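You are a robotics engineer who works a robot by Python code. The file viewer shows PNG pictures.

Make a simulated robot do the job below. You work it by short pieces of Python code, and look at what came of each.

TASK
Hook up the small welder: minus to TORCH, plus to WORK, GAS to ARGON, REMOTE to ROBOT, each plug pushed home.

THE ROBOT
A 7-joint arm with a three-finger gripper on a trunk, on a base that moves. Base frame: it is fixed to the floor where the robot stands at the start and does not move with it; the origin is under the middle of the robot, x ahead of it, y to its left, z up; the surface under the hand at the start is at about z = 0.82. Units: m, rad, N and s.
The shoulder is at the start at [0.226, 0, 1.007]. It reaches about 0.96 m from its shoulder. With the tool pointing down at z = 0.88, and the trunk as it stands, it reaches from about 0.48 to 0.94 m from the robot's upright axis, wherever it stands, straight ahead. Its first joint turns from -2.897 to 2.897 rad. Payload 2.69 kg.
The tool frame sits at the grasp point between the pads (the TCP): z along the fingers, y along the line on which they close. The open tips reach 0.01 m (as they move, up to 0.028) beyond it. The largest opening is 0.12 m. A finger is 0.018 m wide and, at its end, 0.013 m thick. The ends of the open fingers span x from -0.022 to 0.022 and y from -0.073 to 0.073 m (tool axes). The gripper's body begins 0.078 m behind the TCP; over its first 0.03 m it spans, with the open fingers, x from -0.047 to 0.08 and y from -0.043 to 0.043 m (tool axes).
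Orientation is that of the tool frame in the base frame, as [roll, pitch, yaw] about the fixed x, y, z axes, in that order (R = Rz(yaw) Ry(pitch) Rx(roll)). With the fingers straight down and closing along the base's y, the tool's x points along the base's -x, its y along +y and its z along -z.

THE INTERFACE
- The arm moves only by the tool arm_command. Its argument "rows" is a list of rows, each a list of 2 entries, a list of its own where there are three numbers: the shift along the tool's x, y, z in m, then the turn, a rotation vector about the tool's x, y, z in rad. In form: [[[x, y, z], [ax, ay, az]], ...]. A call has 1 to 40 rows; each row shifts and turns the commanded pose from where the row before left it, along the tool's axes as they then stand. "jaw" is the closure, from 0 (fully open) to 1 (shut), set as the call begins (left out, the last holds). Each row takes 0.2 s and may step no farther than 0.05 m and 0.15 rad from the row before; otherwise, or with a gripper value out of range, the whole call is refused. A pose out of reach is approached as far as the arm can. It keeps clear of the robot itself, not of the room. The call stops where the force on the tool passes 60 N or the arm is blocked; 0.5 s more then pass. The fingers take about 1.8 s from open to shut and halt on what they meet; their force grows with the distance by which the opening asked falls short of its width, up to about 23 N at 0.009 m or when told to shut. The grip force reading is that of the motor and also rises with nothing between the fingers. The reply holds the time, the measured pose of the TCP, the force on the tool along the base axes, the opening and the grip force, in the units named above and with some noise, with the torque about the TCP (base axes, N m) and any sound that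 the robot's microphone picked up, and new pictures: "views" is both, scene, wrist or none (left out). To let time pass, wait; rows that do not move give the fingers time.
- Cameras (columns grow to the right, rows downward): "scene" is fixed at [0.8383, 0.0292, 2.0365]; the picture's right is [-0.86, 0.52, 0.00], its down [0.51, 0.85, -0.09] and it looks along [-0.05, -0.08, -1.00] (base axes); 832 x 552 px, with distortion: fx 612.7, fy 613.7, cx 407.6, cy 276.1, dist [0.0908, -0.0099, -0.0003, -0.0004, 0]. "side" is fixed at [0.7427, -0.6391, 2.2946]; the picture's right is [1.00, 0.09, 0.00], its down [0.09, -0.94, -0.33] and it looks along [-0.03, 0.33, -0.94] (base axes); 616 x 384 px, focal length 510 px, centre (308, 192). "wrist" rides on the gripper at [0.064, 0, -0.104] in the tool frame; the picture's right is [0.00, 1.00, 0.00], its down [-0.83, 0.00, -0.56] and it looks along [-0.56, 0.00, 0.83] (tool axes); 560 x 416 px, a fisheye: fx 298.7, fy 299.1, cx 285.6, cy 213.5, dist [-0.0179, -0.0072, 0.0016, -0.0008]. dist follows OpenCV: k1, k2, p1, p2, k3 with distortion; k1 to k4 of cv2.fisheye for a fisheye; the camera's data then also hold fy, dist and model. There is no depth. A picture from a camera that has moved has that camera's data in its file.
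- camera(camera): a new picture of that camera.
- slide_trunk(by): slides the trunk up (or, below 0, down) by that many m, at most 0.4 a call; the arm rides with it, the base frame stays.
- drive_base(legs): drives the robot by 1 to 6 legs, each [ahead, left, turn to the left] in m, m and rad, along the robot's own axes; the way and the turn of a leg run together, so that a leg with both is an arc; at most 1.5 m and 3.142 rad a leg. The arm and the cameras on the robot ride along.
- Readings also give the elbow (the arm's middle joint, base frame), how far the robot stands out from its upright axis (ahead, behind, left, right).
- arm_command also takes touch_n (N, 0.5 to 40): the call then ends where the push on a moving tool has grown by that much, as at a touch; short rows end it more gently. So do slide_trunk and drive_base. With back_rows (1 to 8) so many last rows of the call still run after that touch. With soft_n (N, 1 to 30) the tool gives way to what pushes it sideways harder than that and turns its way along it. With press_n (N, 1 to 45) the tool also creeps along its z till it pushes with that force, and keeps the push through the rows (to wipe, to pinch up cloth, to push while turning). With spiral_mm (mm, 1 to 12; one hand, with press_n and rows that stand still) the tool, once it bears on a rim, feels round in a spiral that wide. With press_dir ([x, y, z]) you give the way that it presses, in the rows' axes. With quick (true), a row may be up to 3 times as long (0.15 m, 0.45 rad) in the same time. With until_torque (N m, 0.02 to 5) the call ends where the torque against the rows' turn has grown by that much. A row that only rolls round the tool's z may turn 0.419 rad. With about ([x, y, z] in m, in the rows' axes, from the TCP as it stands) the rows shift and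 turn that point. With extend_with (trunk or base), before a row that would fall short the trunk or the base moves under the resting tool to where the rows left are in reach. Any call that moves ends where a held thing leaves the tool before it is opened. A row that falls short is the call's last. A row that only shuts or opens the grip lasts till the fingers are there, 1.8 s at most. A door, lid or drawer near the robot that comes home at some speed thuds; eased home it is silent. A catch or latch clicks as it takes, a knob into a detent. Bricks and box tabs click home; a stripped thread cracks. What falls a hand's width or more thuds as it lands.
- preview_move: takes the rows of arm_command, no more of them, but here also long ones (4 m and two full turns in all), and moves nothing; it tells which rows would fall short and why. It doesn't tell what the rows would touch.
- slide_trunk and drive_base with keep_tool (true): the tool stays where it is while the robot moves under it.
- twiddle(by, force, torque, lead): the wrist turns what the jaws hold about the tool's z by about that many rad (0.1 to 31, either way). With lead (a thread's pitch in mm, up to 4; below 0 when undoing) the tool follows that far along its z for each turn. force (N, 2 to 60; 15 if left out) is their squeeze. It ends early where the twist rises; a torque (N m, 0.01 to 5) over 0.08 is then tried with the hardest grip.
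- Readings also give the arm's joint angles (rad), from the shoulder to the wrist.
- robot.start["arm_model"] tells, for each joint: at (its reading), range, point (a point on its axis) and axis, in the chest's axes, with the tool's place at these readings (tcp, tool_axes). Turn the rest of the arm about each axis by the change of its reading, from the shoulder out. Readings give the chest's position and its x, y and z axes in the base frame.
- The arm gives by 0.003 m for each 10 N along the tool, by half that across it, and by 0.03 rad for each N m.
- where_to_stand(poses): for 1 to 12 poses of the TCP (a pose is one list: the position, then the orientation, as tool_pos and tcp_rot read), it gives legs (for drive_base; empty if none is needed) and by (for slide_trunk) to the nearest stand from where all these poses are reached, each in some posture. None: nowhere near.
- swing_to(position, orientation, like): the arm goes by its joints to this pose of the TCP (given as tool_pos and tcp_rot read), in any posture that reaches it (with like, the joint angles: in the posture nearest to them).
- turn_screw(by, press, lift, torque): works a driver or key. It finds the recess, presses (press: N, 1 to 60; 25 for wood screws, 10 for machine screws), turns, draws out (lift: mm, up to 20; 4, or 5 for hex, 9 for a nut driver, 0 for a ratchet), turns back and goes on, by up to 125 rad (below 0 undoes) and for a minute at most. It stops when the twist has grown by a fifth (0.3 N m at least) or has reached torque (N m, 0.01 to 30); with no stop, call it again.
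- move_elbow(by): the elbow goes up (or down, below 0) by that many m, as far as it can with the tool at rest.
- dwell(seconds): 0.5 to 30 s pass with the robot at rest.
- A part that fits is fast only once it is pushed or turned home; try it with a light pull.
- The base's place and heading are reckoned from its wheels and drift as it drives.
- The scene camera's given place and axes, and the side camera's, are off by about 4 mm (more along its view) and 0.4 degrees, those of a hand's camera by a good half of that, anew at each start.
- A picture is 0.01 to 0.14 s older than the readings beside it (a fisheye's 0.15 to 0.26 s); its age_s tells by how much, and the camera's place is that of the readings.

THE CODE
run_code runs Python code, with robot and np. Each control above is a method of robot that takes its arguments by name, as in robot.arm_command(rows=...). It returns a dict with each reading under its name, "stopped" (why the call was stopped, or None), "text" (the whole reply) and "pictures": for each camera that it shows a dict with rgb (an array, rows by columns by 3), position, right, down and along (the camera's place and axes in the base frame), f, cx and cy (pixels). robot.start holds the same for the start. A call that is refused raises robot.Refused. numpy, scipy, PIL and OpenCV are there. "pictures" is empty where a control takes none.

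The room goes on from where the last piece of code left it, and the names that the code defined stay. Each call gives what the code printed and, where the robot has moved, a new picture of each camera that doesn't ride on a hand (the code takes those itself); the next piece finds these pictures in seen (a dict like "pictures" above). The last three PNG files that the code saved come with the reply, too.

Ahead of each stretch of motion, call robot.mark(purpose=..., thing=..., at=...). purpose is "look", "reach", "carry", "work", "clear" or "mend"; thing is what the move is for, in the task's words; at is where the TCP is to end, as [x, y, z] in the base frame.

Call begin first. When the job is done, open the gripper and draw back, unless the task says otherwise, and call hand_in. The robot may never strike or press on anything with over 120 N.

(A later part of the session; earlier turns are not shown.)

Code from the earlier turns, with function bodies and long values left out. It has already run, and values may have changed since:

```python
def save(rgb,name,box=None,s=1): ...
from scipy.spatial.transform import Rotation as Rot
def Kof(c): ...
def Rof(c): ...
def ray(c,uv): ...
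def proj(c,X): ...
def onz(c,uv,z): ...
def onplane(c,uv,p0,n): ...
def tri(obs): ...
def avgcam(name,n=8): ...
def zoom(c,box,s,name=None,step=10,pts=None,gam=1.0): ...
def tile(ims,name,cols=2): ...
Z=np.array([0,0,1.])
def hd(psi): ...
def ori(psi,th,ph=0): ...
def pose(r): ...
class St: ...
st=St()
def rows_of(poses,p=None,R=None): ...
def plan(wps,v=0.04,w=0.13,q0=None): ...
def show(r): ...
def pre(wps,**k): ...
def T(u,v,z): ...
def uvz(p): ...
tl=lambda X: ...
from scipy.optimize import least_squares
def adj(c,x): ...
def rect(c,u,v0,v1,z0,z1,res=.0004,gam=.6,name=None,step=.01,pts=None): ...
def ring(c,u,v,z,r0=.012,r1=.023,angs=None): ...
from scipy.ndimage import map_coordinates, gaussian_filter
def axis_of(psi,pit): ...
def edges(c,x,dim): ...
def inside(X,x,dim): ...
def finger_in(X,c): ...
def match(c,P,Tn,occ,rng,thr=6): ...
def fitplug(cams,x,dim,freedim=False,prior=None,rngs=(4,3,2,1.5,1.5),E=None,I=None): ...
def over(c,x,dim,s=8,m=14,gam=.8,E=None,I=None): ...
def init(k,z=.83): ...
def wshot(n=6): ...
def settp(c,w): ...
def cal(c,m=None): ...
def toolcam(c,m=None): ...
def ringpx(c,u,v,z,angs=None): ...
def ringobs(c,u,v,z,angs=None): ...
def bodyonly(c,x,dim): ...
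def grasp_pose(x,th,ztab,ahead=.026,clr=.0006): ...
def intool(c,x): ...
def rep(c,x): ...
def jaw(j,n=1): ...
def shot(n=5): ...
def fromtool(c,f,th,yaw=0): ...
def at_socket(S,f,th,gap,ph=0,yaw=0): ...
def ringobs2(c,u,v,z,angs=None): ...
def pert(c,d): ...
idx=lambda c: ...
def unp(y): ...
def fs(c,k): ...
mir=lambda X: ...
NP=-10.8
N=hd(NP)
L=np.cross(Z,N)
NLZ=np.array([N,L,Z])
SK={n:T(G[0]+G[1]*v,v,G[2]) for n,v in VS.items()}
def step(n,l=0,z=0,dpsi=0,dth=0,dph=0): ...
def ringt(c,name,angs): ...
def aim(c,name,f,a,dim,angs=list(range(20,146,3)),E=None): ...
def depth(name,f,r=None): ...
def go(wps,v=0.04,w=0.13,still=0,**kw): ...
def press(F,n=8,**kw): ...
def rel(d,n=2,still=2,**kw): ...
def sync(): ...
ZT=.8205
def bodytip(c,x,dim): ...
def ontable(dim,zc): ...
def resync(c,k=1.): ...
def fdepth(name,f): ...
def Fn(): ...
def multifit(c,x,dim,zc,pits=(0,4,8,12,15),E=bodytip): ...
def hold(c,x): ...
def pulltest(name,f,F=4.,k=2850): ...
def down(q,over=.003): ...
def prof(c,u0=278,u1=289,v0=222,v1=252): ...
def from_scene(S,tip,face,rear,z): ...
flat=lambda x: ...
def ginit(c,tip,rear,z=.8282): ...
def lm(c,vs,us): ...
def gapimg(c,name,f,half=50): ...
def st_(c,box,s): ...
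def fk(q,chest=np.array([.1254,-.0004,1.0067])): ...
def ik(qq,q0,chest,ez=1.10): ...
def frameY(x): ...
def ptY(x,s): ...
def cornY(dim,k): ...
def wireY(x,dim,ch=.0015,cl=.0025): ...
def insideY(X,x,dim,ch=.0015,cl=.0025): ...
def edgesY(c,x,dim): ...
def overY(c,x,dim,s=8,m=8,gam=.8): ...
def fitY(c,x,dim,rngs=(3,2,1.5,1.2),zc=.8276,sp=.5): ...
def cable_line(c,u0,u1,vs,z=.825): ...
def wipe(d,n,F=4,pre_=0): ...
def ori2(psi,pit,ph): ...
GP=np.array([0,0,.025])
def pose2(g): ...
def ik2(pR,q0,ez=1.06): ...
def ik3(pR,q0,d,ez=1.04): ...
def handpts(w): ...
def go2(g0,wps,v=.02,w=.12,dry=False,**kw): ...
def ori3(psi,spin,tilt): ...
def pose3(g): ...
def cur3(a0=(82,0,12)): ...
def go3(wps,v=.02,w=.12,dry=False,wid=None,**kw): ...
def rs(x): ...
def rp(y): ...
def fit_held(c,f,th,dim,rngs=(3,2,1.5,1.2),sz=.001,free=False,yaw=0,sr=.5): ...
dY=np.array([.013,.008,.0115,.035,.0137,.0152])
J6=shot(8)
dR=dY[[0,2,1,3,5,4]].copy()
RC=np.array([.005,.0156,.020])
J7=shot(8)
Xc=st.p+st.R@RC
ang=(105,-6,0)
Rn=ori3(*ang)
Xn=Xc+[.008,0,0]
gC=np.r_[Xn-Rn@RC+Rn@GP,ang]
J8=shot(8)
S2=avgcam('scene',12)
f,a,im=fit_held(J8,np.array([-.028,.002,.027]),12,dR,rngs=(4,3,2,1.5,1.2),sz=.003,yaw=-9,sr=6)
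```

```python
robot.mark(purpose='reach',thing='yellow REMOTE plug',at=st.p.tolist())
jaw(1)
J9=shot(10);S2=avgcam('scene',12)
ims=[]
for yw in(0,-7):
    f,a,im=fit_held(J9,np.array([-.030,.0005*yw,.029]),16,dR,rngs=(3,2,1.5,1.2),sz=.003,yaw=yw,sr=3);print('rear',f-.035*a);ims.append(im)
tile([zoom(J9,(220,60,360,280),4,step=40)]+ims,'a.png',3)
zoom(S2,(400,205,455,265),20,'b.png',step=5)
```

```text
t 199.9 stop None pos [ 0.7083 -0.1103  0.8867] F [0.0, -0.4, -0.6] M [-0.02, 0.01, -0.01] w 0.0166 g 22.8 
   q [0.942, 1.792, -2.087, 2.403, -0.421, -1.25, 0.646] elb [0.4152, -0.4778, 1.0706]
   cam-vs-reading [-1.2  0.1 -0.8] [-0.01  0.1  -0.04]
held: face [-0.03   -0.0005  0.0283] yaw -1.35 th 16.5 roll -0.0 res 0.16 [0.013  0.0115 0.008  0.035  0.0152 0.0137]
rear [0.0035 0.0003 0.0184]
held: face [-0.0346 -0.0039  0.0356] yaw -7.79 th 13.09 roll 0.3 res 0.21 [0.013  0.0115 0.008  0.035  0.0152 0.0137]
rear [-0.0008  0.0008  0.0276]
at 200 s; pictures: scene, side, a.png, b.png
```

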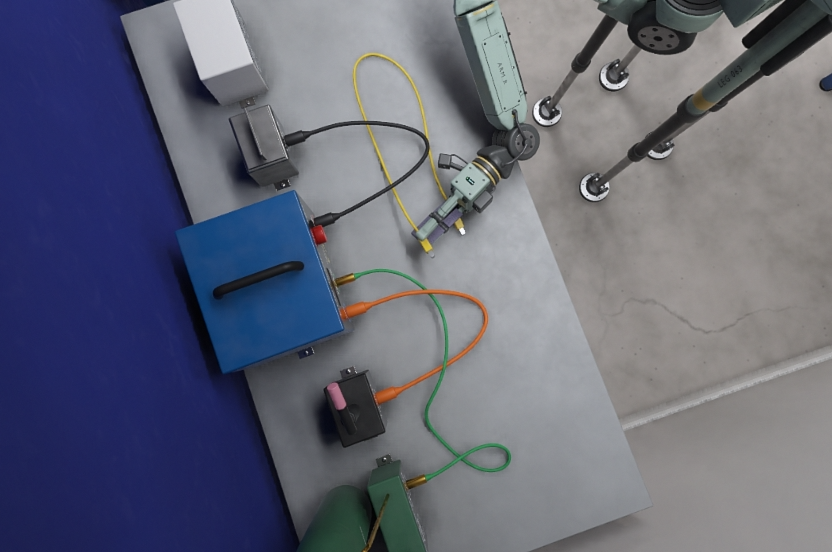

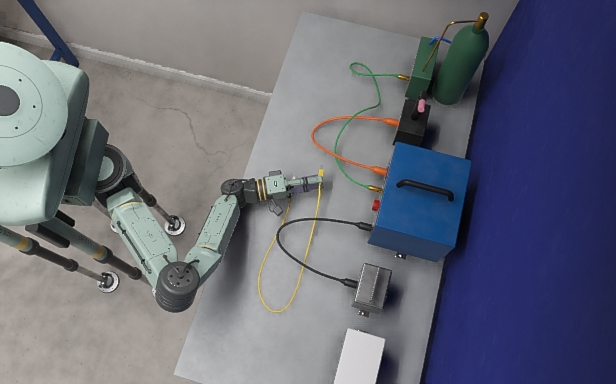

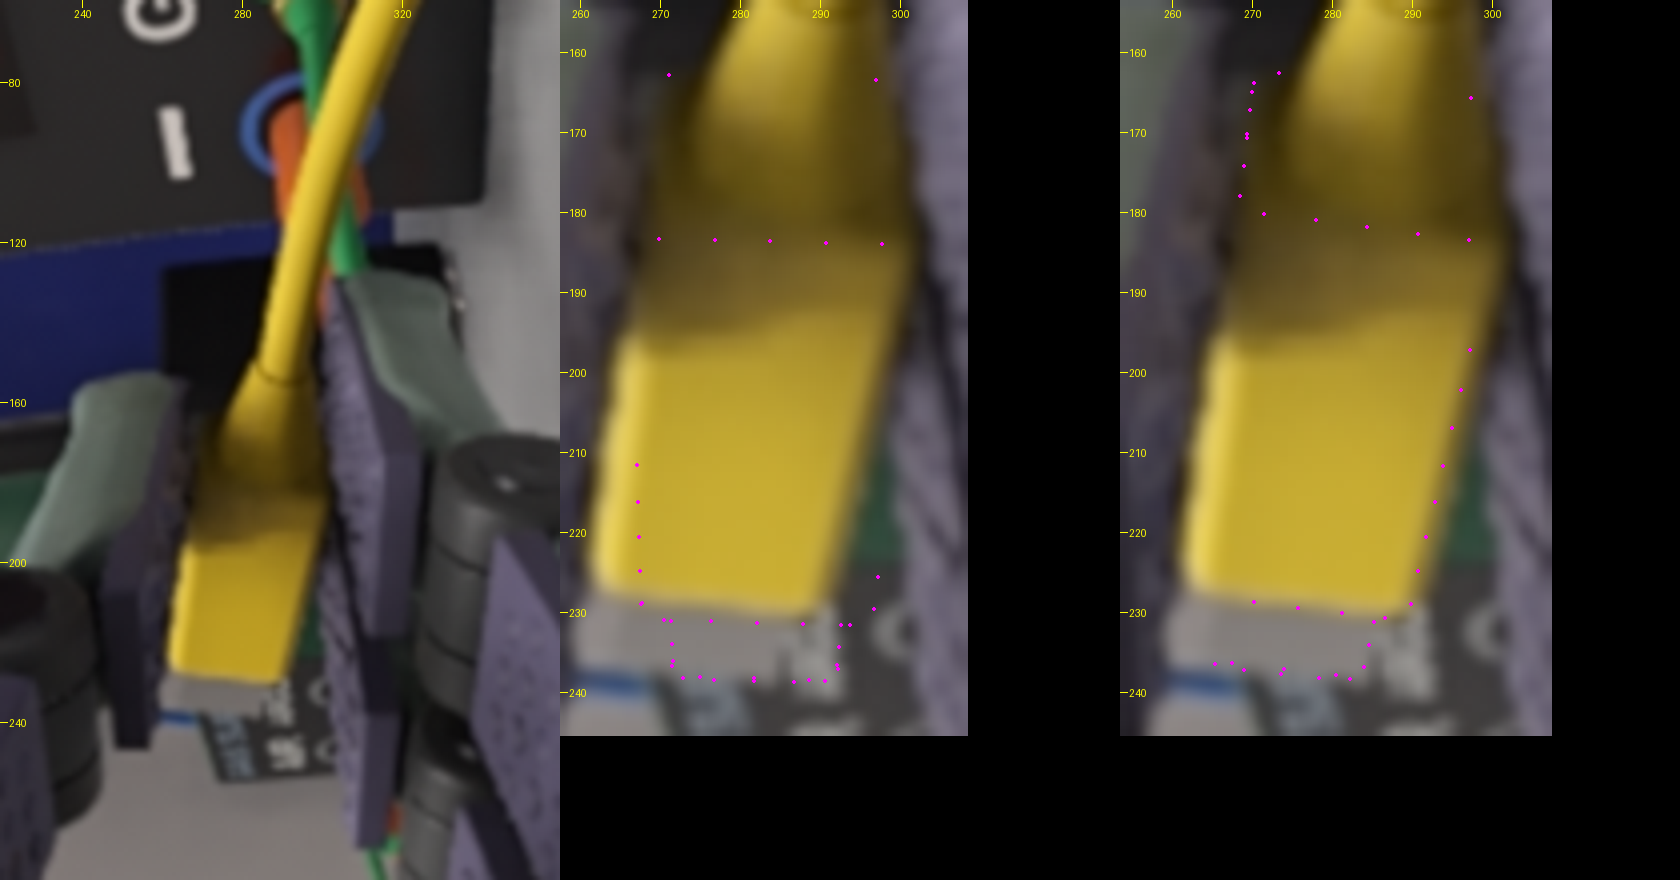

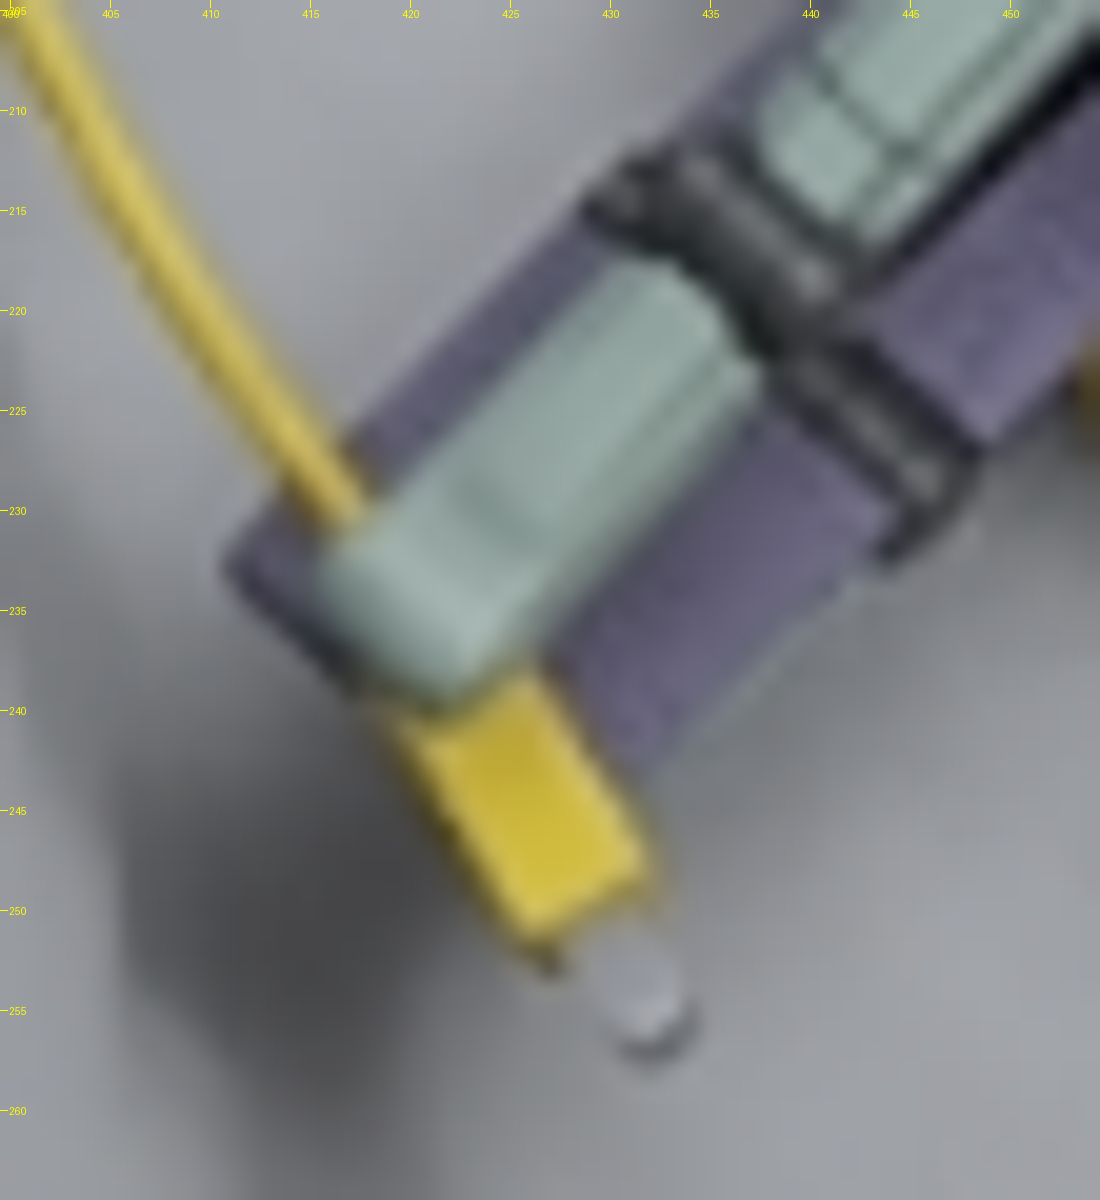

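```python
_fi=finger_in
def fit_tool(c,f,th,yaw,dim,sth=1.,sz=.001,sr=2,rngs=(2.5,2,1.5,1.2),free=False):
    global finger_in
    d=dict(c);R0=ori(0,0,0);d['tp']=(np.zeros(3),R0);cc=cal(d);x=np.r_[R0@f,yaw,-th,0]
    finger_in=lambda X,c:np.zeros(X.shape[:-1],bool)
    try:
        o=fitplug([cc],x,dim,freedim=free,E=edgesY,I=insideY,rngs=rngs,prior=lambda y:np.r_[[(y[2]-x[2])/sz]*4,[y[5]/sr]*2,[(y[4]-x[4])/sth]*4]);y=o[0];im=overY(cc,y,o[1],s=9)
    finally: finger_in=_fi
    ff=R0.T@y[:3];Fp=frameY(y)@R0;print('face',ff.round(4),'yaw',y[3].round(2),'th',(-y[4]).round(2),'roll',y[5].round(1),'res',o[2],o[1],'rear',(ff-.035*Fp[0]).round(4));return ff,Fp,im
p,R=J9['tp']
# scene: top-face front centre and rear finger corner as reference
ref=p+R@[.022,.0083,.0278];o2=np.array([410.3,232.8])-proj(S2,ref);print('scene ref off',o2)
Xf=onz(S2,np.array([429.2,249.6])-o2,(p+R@[-.03,-.0115,.028])[2]);print('face top by scene',R.T@(Xf-p))
ims=[]
for z0 in(.027,.029):
    f,Fp,im=fit_tool(J9,np.array([-.0295-(z0-.028)*.7,-.0035,z0]),15.5,-7.8,dR);ims.append(im)
f_,Fp_,im=fit_tool(J9,f,15.5,-7.8,dR,free=True);ims.append(im)
tile(ims,'a.png',3)
```

```text
scene ref off [-0.2471 -2.1233]
face top by scene [-0.0305 -0.0115  0.0287]
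face [-0.0284 -0.0036  0.027 ] yaw -7.34 th 15.51 roll 0.2 res 0.24 [0.013  0.0115 0.008  0.035  0.0152 0.0137] rear [0.0051 0.0007 0.0176]
face [-0.0299 -0.0039  0.029 ] yaw -8.15 th 15.46 roll 0.5 res 0.24 [0.013  0.0115 0.008  0.035  0.0152 0.0137] rear [0.0035 0.0009 0.0197]
face [-0.0297 -0.0041  0.029 ] yaw -9.05 th 15.51 roll 0.5 res 0.2 [0.0137 0.0149 0.0086 0.0347 0.0149 0.0125] rear [0.0036 0.0012 0.0196]
at 200 s; pictures: a.png
```

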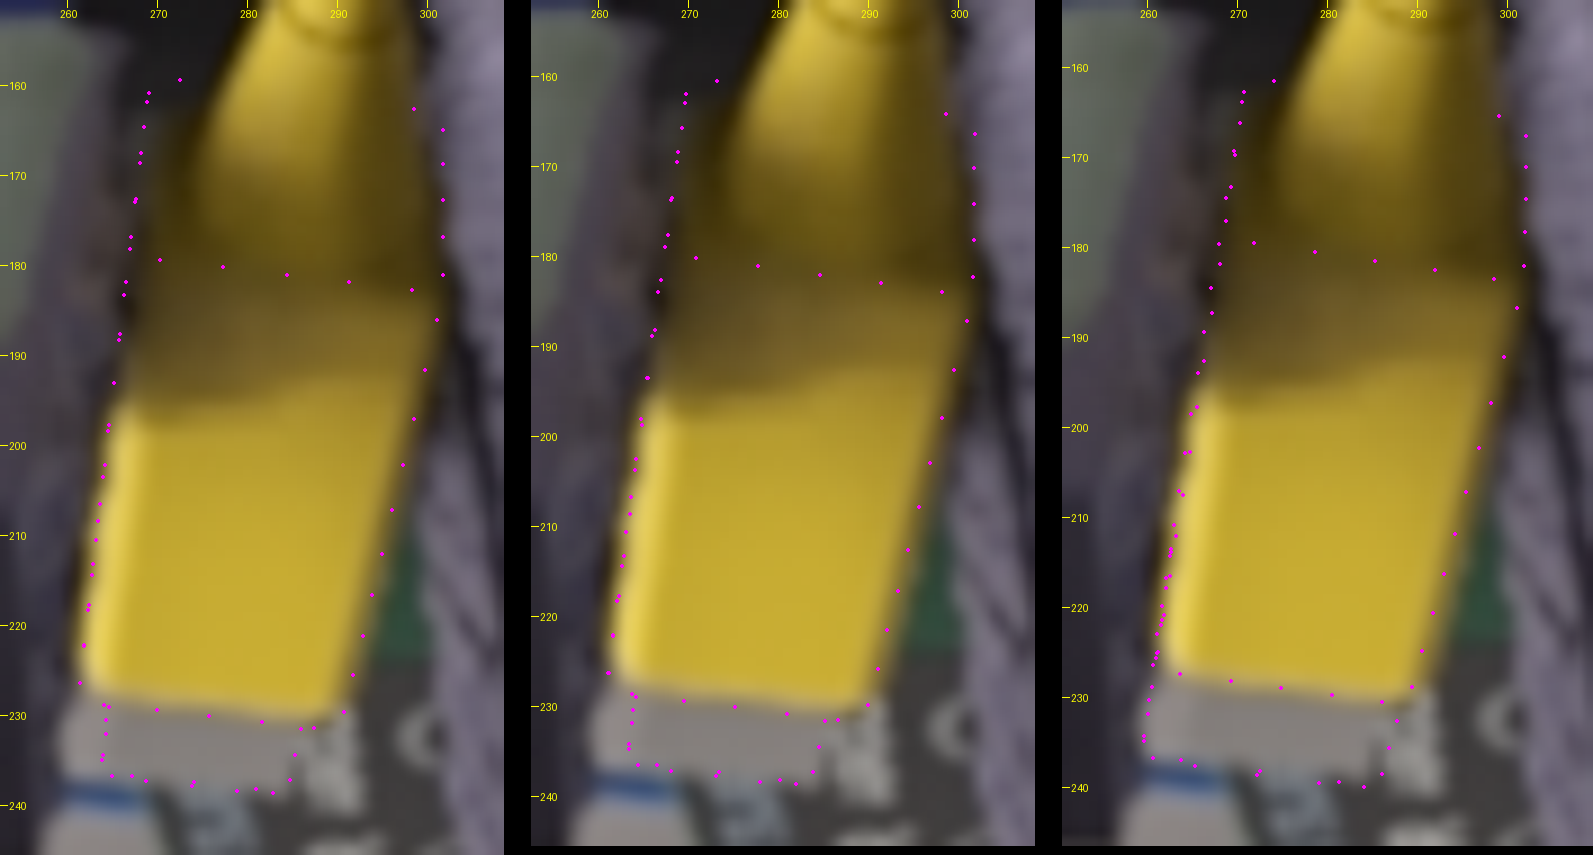

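```python
f,Fp,im=fit_tool(J9,np.array([-.030,-.0039,.0288]),15.5,-8.1,dR);fH,FH=f.copy(),Fp.copy()
def q_for(S,f,Fp,gap):
    Rt=NLZ.T@Fp;a=least_squares(lambda a:Rot.from_matrix(ori(*a)@Rt.T).as_rotvec(),[NP,10,0]).x;return np.r_[S-gap*N-Rt@f,a]
def g_of(p,R,a0):
    a=least_squares(lambda a:Rot.from_matrix(ori2(*a)@R.T).as_rotvec(),a0).x;return np.r_[p+R@GP,a]
qa=q_for(SK['rem']+.002*L,fH,FH,.026);print(qa)
st.g=g_of(st.p,st.R,[105,-6,-90]);gT=g_of(qa[:3],ori(*qa[3:]),[0,-15,0]);print(st.g,gT)
robot.mark(purpose='carry',thing='yellow plug to REMOTE',at=qa[:3].tolist())
r=go2(st.g,[[.750,-.128,.888,70,-10,-35],[.795,-.160,.882,12,-15,-3],gT],v=.018,w=.13)
if r and not r['stopped']:
    st.q=qa.copy()
K1=shot(10)
zoom(K1,(0,0,560,416),2.5,'b.png',step=40,gam=.6)
f,Fp,im=fit_tool(K1,fH,15.5,-8.1,dR)
tile([im,zoom(K1,(230,190,330,290),9,gam=.45)],'a.png')
```

```text
face [-0.0296 -0.0039  0.0288] yaw -8.14 th 15.43 roll 0.4 res 0.32 [0.013  0.0115 0.008  0.035  0.0152 0.0137] rear [0.0038 0.0009 0.0195]
[ 0.8349 -0.1635  0.8889 -2.9493 15.2174 -2.6019]
[  0.7308  -0.1048   0.8854 105.      -6.     -90.    ] [  0.8414  -0.165    0.8648  -2.2418 -15.2014  -2.6963]
lowest mm [23, 35, 42, 43, 44, 45, 46, 47, 48, 49, 50, 51, 52, 53, 53, 54, 54, 53, 52, 49, 43, 37, 35] body 128 knuckle 86
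every row is in reach
t 204.9 stop None pos [ 0.8352 -0.1641  0.889 ] F [-0.5, 0.1, 0.0] M [-0.01, 0.02, -0.01] w 0.0166 g 22.6 
   q [0.585, 1.751, -1.51, 1.339, 1.51, -1.52, 0.806] elb [0.4917, -0.3717, 1.0758]
   err [ 0.3 -0.6  0.1]
   cam-vs-reading [ 0.6  2.4 -1.4] [ 0.03 -0.04  0.01]
face [-0.0307 -0.0028  0.0288] yaw -6.07 th 15.76 roll -0.4 res 0.26 [0.013  0.0115 0.008  0.035  0.0152 0.0137] rear [0.0028 0.0008 0.0193]
at 205 s; pictures: scene, side, b.png, a.png
```

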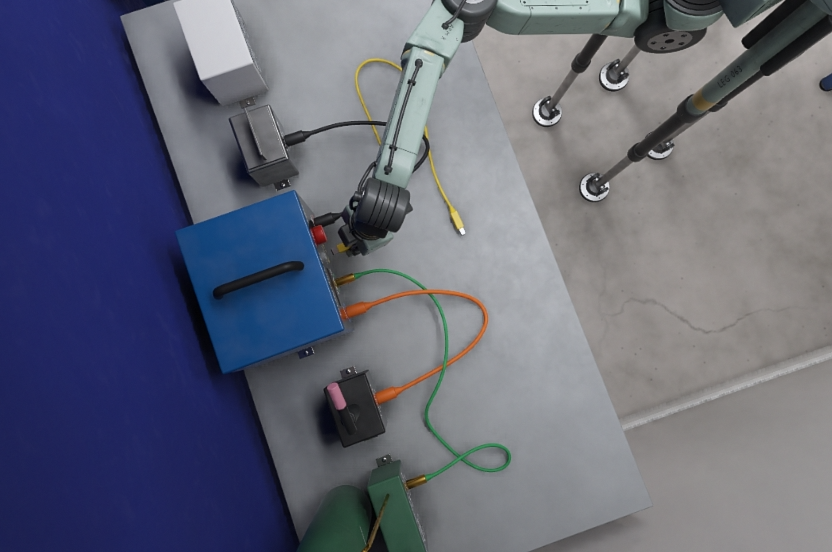

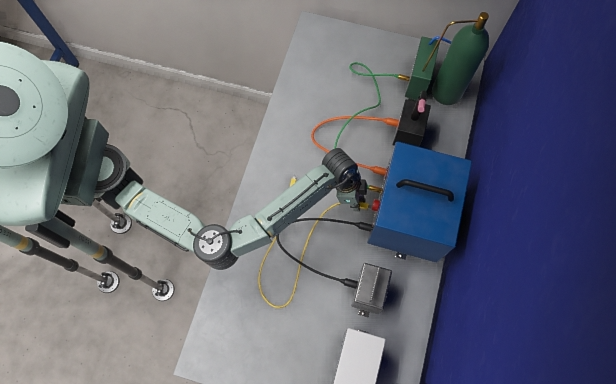

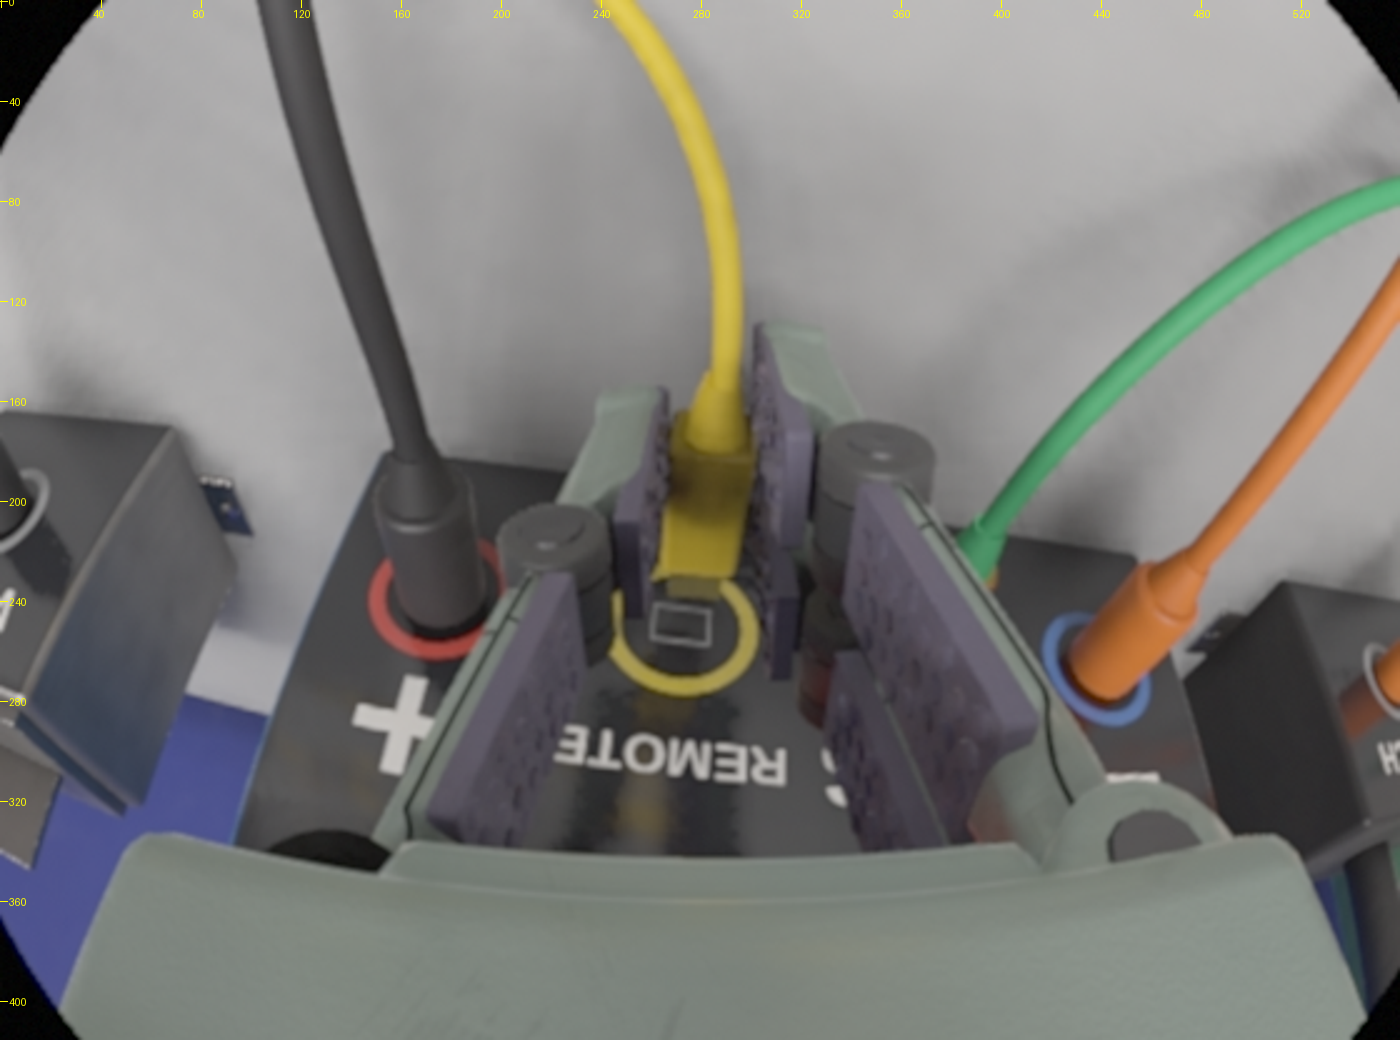

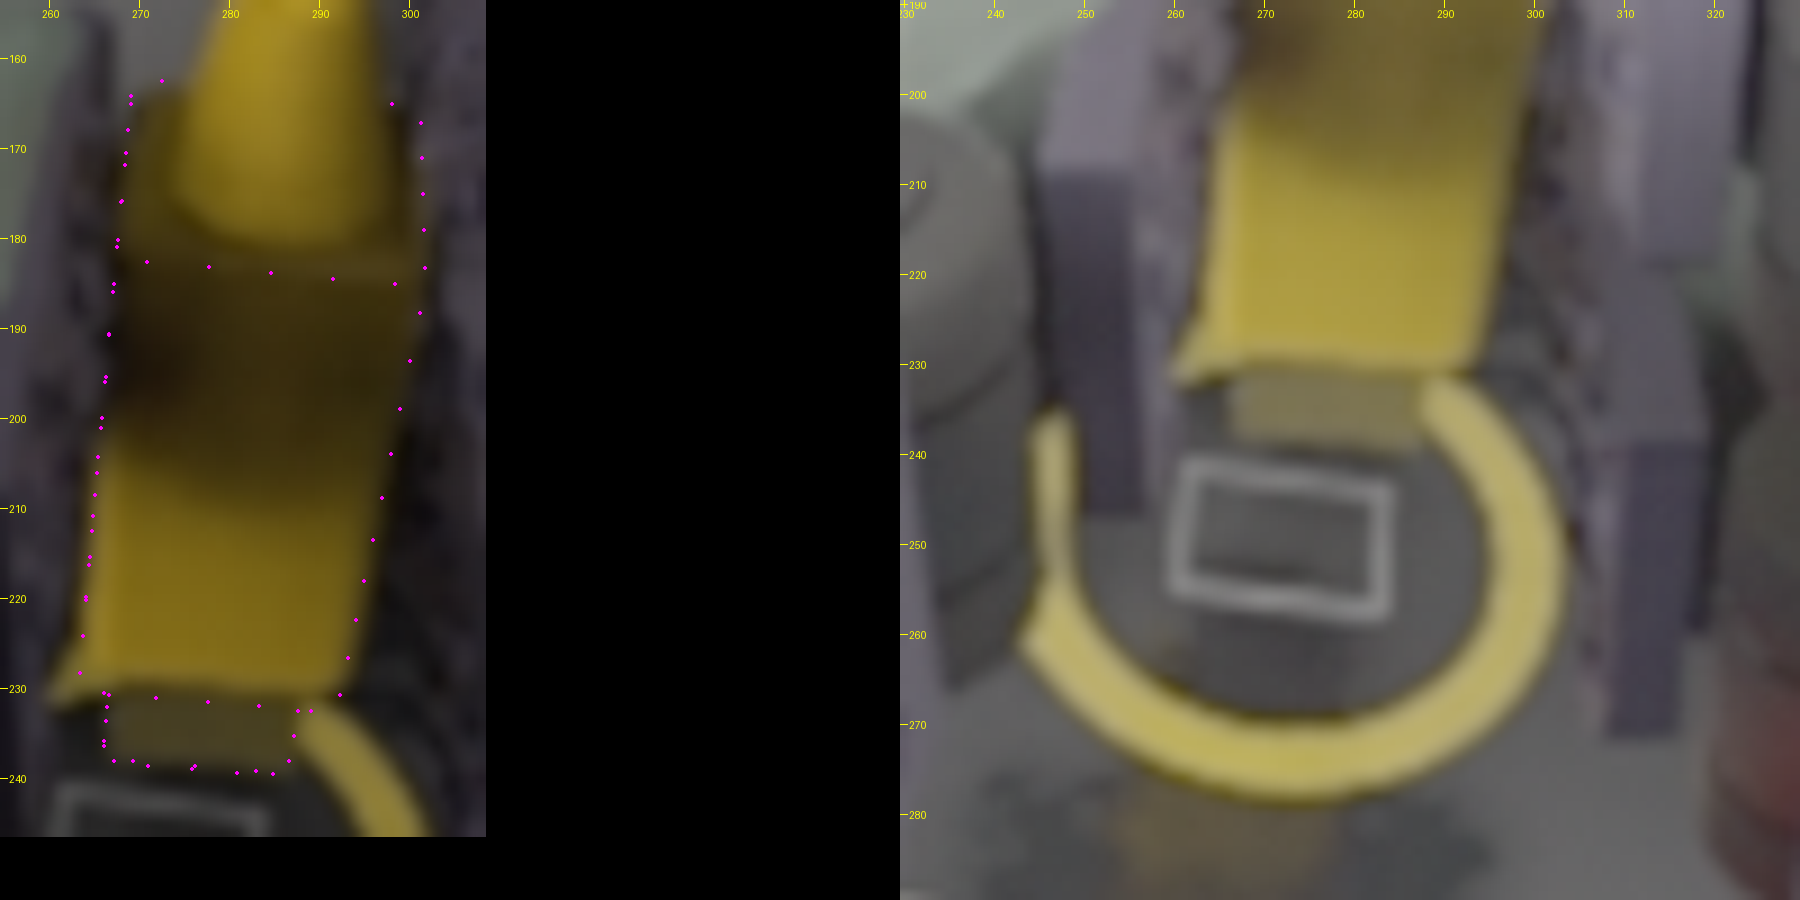

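```python
def slope(c,u0,u1,v0,v1,ch=None,sg=0):
    im=np.asarray(c['rgb'],np.float32);g=im.sum(2) if ch is None else im@np.array(ch,np.float32);us=np.arange(u0,u1+1);vs=np.arange(v0,v1,.05)
    G_=map_coordinates(g,np.meshgrid(vs,us,indexing='ij'),order=3);d=np.gradient(gaussian_filter(G_,(8,0),mode='nearest'),axis=0);d=abs(d) if sg==0 else sg*d
    vv=vs[d.argmax(0)];k=np.polyfit(us-us.mean(),vv,1);return np.degrees(np.arctan(k[0])).round(2),k[1].round(2)
def aimY(c,name,f,Fp,dim,angs=list(range(0,150,3)),X=None):
    if X is None: X,Xs,n,e=ringt(c,name,angs)
    else: Xs,n,e=X,0,0
    p,R=c['tp'];tip=p+R@(f+dim[0]*Fp[0]);Fw=Fp@R.T;cc=cal(c)
    print('socket-tip: map',(NLZ@(SK[name]-tip)*1e3).round(1),'ring on plane',(NLZ@(X-tip)*1e3).round(1),'ring by size',(NLZ@(Xs-tip)*1e3).round(1),n,e)
    print('plug rot about N,L,Z',np.degrees(NLZ@Rot.from_matrix(Fw.T@NLZ).as_rotvec()).round(2))
    P=p+R@f+edgesY(None,np.zeros(6),dim)[0]@Fw;P=P[(P-p-R@f)@Fw[0]>-.001]
    t=np.linspace(-1,1,5);Rc=np.array([X+.0066*i*L+.0048*j*Z for i in t for j in t if max(abs(i),abs(j))==1])
    mir=lambda Y:Y+2*((X-Y)@N)[...,None]*N;uv=proj(cc,X).astype(int);box=(uv[0]-45,uv[1]-50,uv[0]+45,uv[1]+55)
    sl=lambda A,B:np.degrees(np.arctan2(*(proj(cc,B)-proj(cc,A))[::-1])).round(2)
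    F0=p+R@f+dim[5]/2*Fw[2]
    print('model slopes: socket',sl(X-.006*L,X+.006*L),'face top',sl(F0-.006*Fw[1],F0+.006*Fw[1]),'rear top',sl(F0-.035*Fw[0]-.006*Fw[1],F0-.035*Fw[0]+.006*Fw[1]))
    tile([zoom(c,box,9,gam=.45,pts=np.r_[proj(cc,P),proj(cc,mir(P)),proj(cc,Rc)]),zoom(c,box,9,gam=.45)],'a.png');return X
K1=shot(20)
f,Fp,im=fit_tool(K1,np.array([-.030,-.0028,.0288]),15.5,-6,dR,sr=15)
X=aimY(K1,'rem',f,Fp,dR)
print('seen: face top',slope(K1,268,285,227,234),'tip',slope(K1,269,284,236,240.5,(1,1,-2),-1),'rear',slope(K1,272,298,181.5,188,sg=-1),'socket',slope(K1,263,281,255,261,sg=-1),slope(K1,264,280,252,257.5,sg=1))
```

```text
cam-vs-reading [ 0.6  2.4 -1.4] [ 0.03 -0.04  0.01]
face [-0.0307 -0.0028  0.0289] yaw -5.88 th 15.79 roll -1.4 res 0.29 [0.013  0.0115 0.008  0.035  0.0152 0.0137] rear [0.0028 0.0006 0.0193]
socket-tip: map [11.7 -4.5  0.6] ring on plane [11.7 -1.   2.3] ring by size [15.1 -0.8  0.1] 50 0.03
plug rot about N,L,Z [-2.43  0.46  2.22]
model slopes: socket 6.93 face top 3.82 rear top 4.45
seen: face top (np.float64(5.1), np.float64(229.56)) tip (np.float64(5.05), np.float64(238.6)) rear (np.float64(5.27), np.float64(183.93)) socket (np.float64(6.7), np.float64(257.48)) (np.float64(7.24), np.float64(254.8))
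at 205 s; pictures: a.png
```

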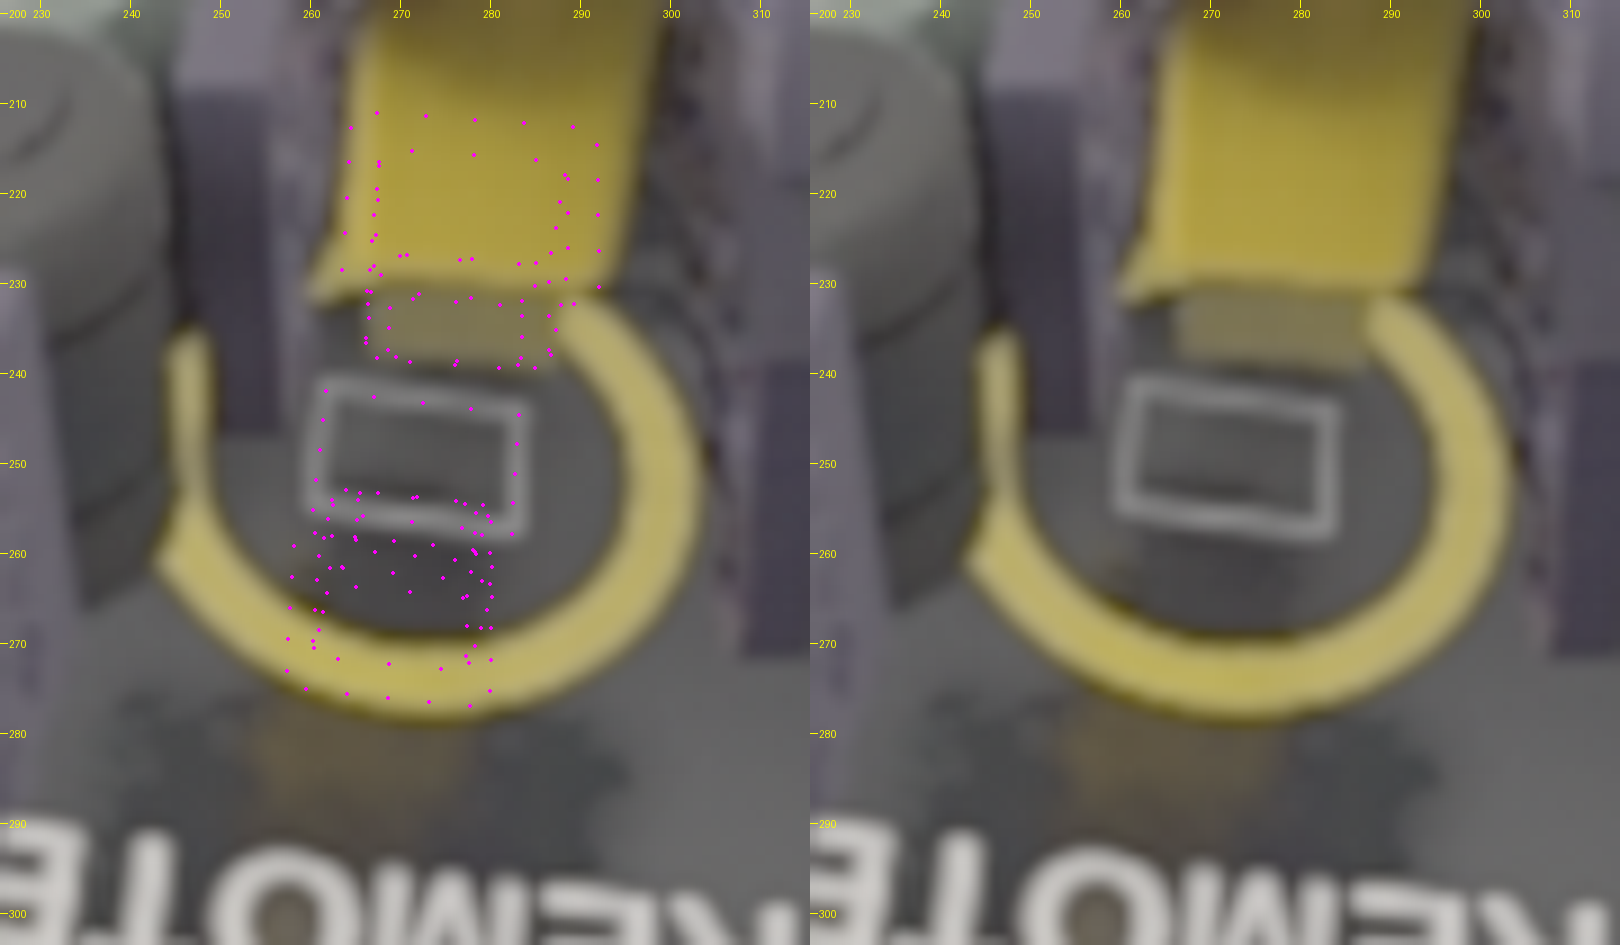

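```python
A=np.asarray(K1['rgb'],float);cc=cal(K1);p,R=K1['tp'];Fw=Fp@R.T;mir=lambda Y:Y+2*((X-Y)@N)[...,None]*N
for nm,s,u in[('tip bottom',.013,-.0025),('taper bottom',.0105,-.004),('face bottom',0,-.0068),('shell root top',0,.004),('face top',0,.0068),('rear top',-.035,.0068)]:
    Y=p+R@f+s*Fw[0]+u*Fw[2];print(nm,proj(cc,Y).round(1),proj(cc,mir(Y)).round(1))
yl=(A[...,0]+A[...,1])/2-A[...,2]
print('v, lum centre, lum right, yellowness left, right, centre')
for v in range(242,272): print(v,A[v,268:275].mean().round(1),A[v,286:289].mean().round(1),yl[v,258:261].mean().round(1),yl[v,279:282].mean().round(1),yl[v,266:274].mean().round(1))
tile([zoom({'rgb':((A-5)*7).clip(0,255)},(235,225,310,310),11),zoom({'rgb':np.repeat(((yl+3)*20).clip(0,255)[...,None],3,2)},(235,225,310,310),11)],'a.png')
```

```text
tip bottom [276.2 232. ] [271.9 253.7]
taper bottom [276.6 227.4] [271.4 253.9]
face bottom [278.3 211.9] [269.3 258.7]
shell root top [277.9 227.3] [268.8 272.3]
face top [277.8 231.5] [268.6 276. ]
rear top [284.7 183.8] [262.4 297.6]
v, lum centre, lum right, yellowness left, right, centre
242 43.8 22.2 -1.4 0.4 0.4
243 49.2 21.8 -1.0 0.2 0.5
244 34.8 22.0 -0.5 0.2 0.5
245 22.1 22.1 -0.3 0.3 0.4
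246 20.9 21.9 -0.1 0.4 0.4
247 21.9 22.3 0.1 0.6 0.5
248 22.3 23.0 0.2 0.7 0.5
249 22.4 23.1 0.3 0.7 0.4
250 21.5 23.5 0.4 0.6 0.4
251 19.6 23.8 0.4 0.6 0.5
252 16.2 24.1 0.4 0.5 0.6
253 13.3 24.2 0.4 0.5 0.8
254 20.8 24.2 0.4 0.5 0.8
255 44.4 24.5 0.4 0.5 0.8
256 59.7 24.6 0.6 0.5 0.7
257 44.0 24.8 1.0 0.4 0.5
258 21.0 24.8 1.9 0.1 0.1
259 13.0 24.9 3.2 0.0 0.0
260 13.2 25.0 4.8 -0.2 -0.1
261 13.7 25.2 5.5 -0.2 -0.2
262 14.1 25.2 5.2 -0.1 -0.3
263 14.2 24.8 5.3 -0.0 -0.3
264 14.4 23.2 8.0 0.1 -0.3
265 15.0 24.0 15.9 0.4 -0.2
266 15.2 34.8 30.6 0.7 -0.1
267 15.0 55.1 50.0 2.2 0.7
268 13.2 76.8 69.1 7.9 4.6
269 12.0 90.0 83.2 21.4 16.2
270 31.4 93.0 90.9 42.1 36.8
271 62.7 92.9 92.5 63.6 61.0
at 205 s; pictures: a.png
```

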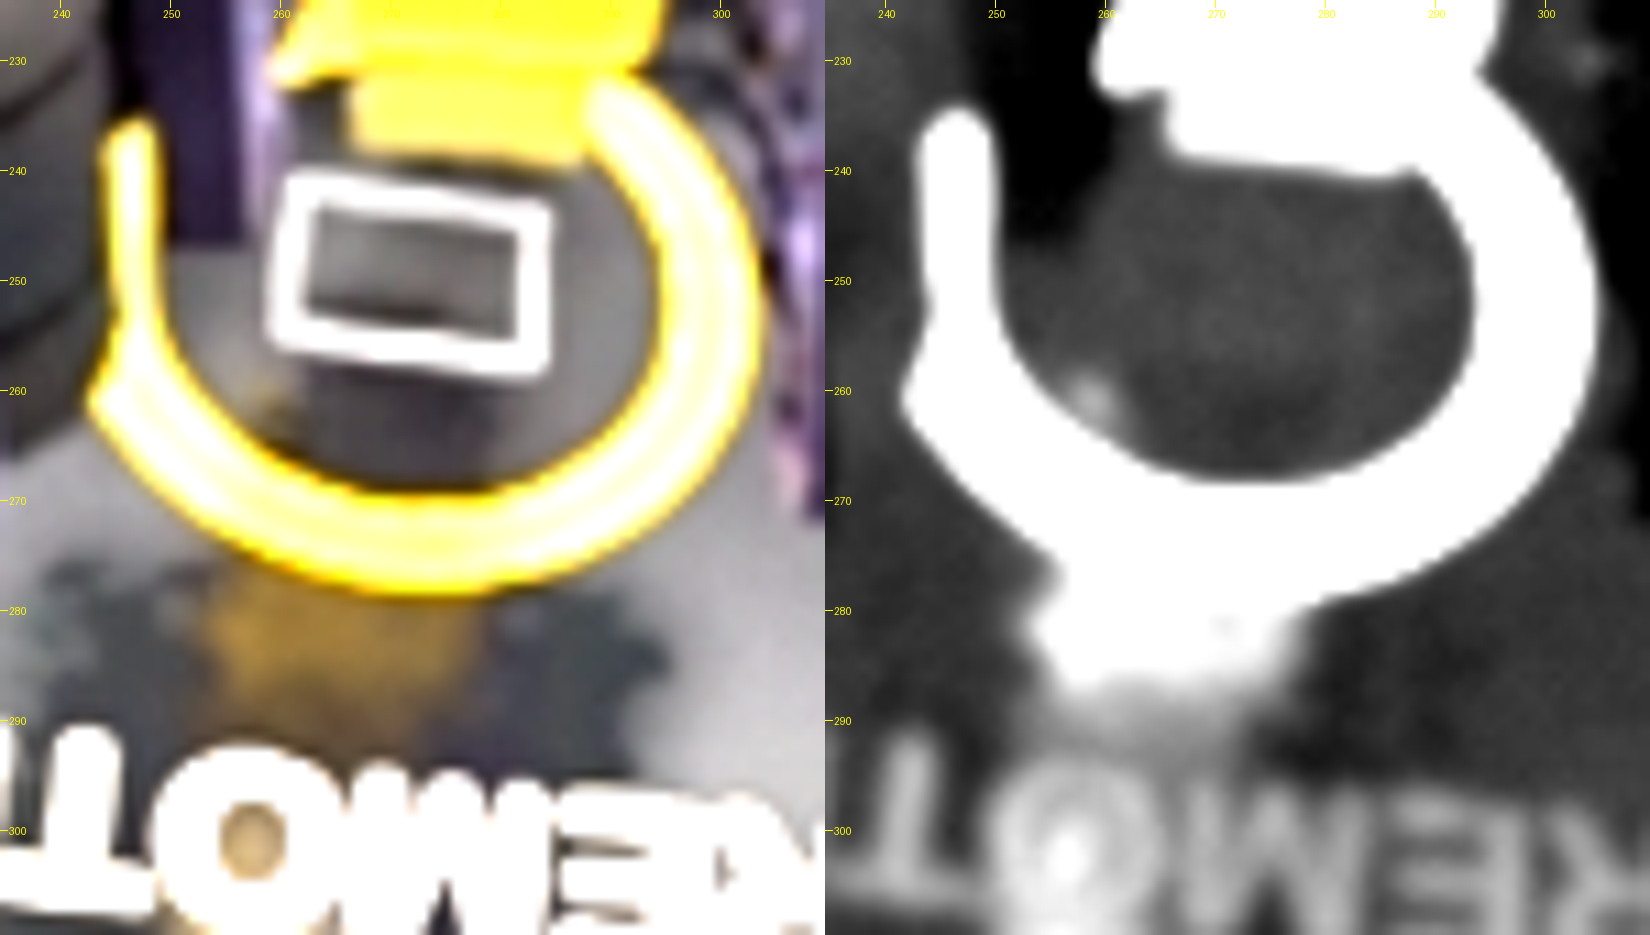

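```python
fH,FH=f.copy(),Fp.copy()
def tipstep(n,l=0,z=0,dpsi=0,dth=0,dph=0):
    q=step(n,l,z,dpsi,dth,dph);t=fH+.013*FH[0];q[:3]+=st.R@t-ori(*q[3:])@t;return q
robot.mark(purpose='work',thing='yellow plug into REMOTE',at=(st.p+.025*N).tolist())
go([tipstep(.0078,-.001,.0022,-2.2,.3,.8)],v=.003,still=1)
K2=shot(14)
f,Fp,im=fit_tool(K2,np.array([-.030,-.0028,.0288]),15.5,-6,dR,sr=2)
X=aimY(K2,'rem',f,Fp,dR)
```

```text
t 206.3 stop None pos [ 0.843  -0.1648  0.8911] F [0.4, 0.3, -0.6] M [0.01, 0.03, 0.01] w 0.0166 g 23.0 
   q [0.567, 1.749, -1.506, 1.297, 1.51, -1.525, 0.824] elb [0.4964, -0.366, 1.0733]
   err mm [ 0.5 -0.4  0.2] deg [-0.01  0.56 -0.21]
   cam-vs-reading [1.2 0.5 0.8] [ 0.1  -0.04  0.08]
face [-0.0306 -0.0029  0.0288] yaw -5.8 th 15.76 roll -0.5 res 0.28 [0.013  0.0115 0.008  0.035  0.0152 0.0137] rear [0.0029 0.0005 0.0193]
socket-tip: map [ 3.5 -2.5 -2.5] ring on plane [ 3.5  0.6 -0.3] ring by size [12.1  1.  -6.5] 47 0.07
plug rot about N,L,Z [-0.78  0.68 -0.1 ]
model slopes: socket 5.01 face top 4.5 rear top 5.02
at 206 s; pictures: scene, side, a.png
```

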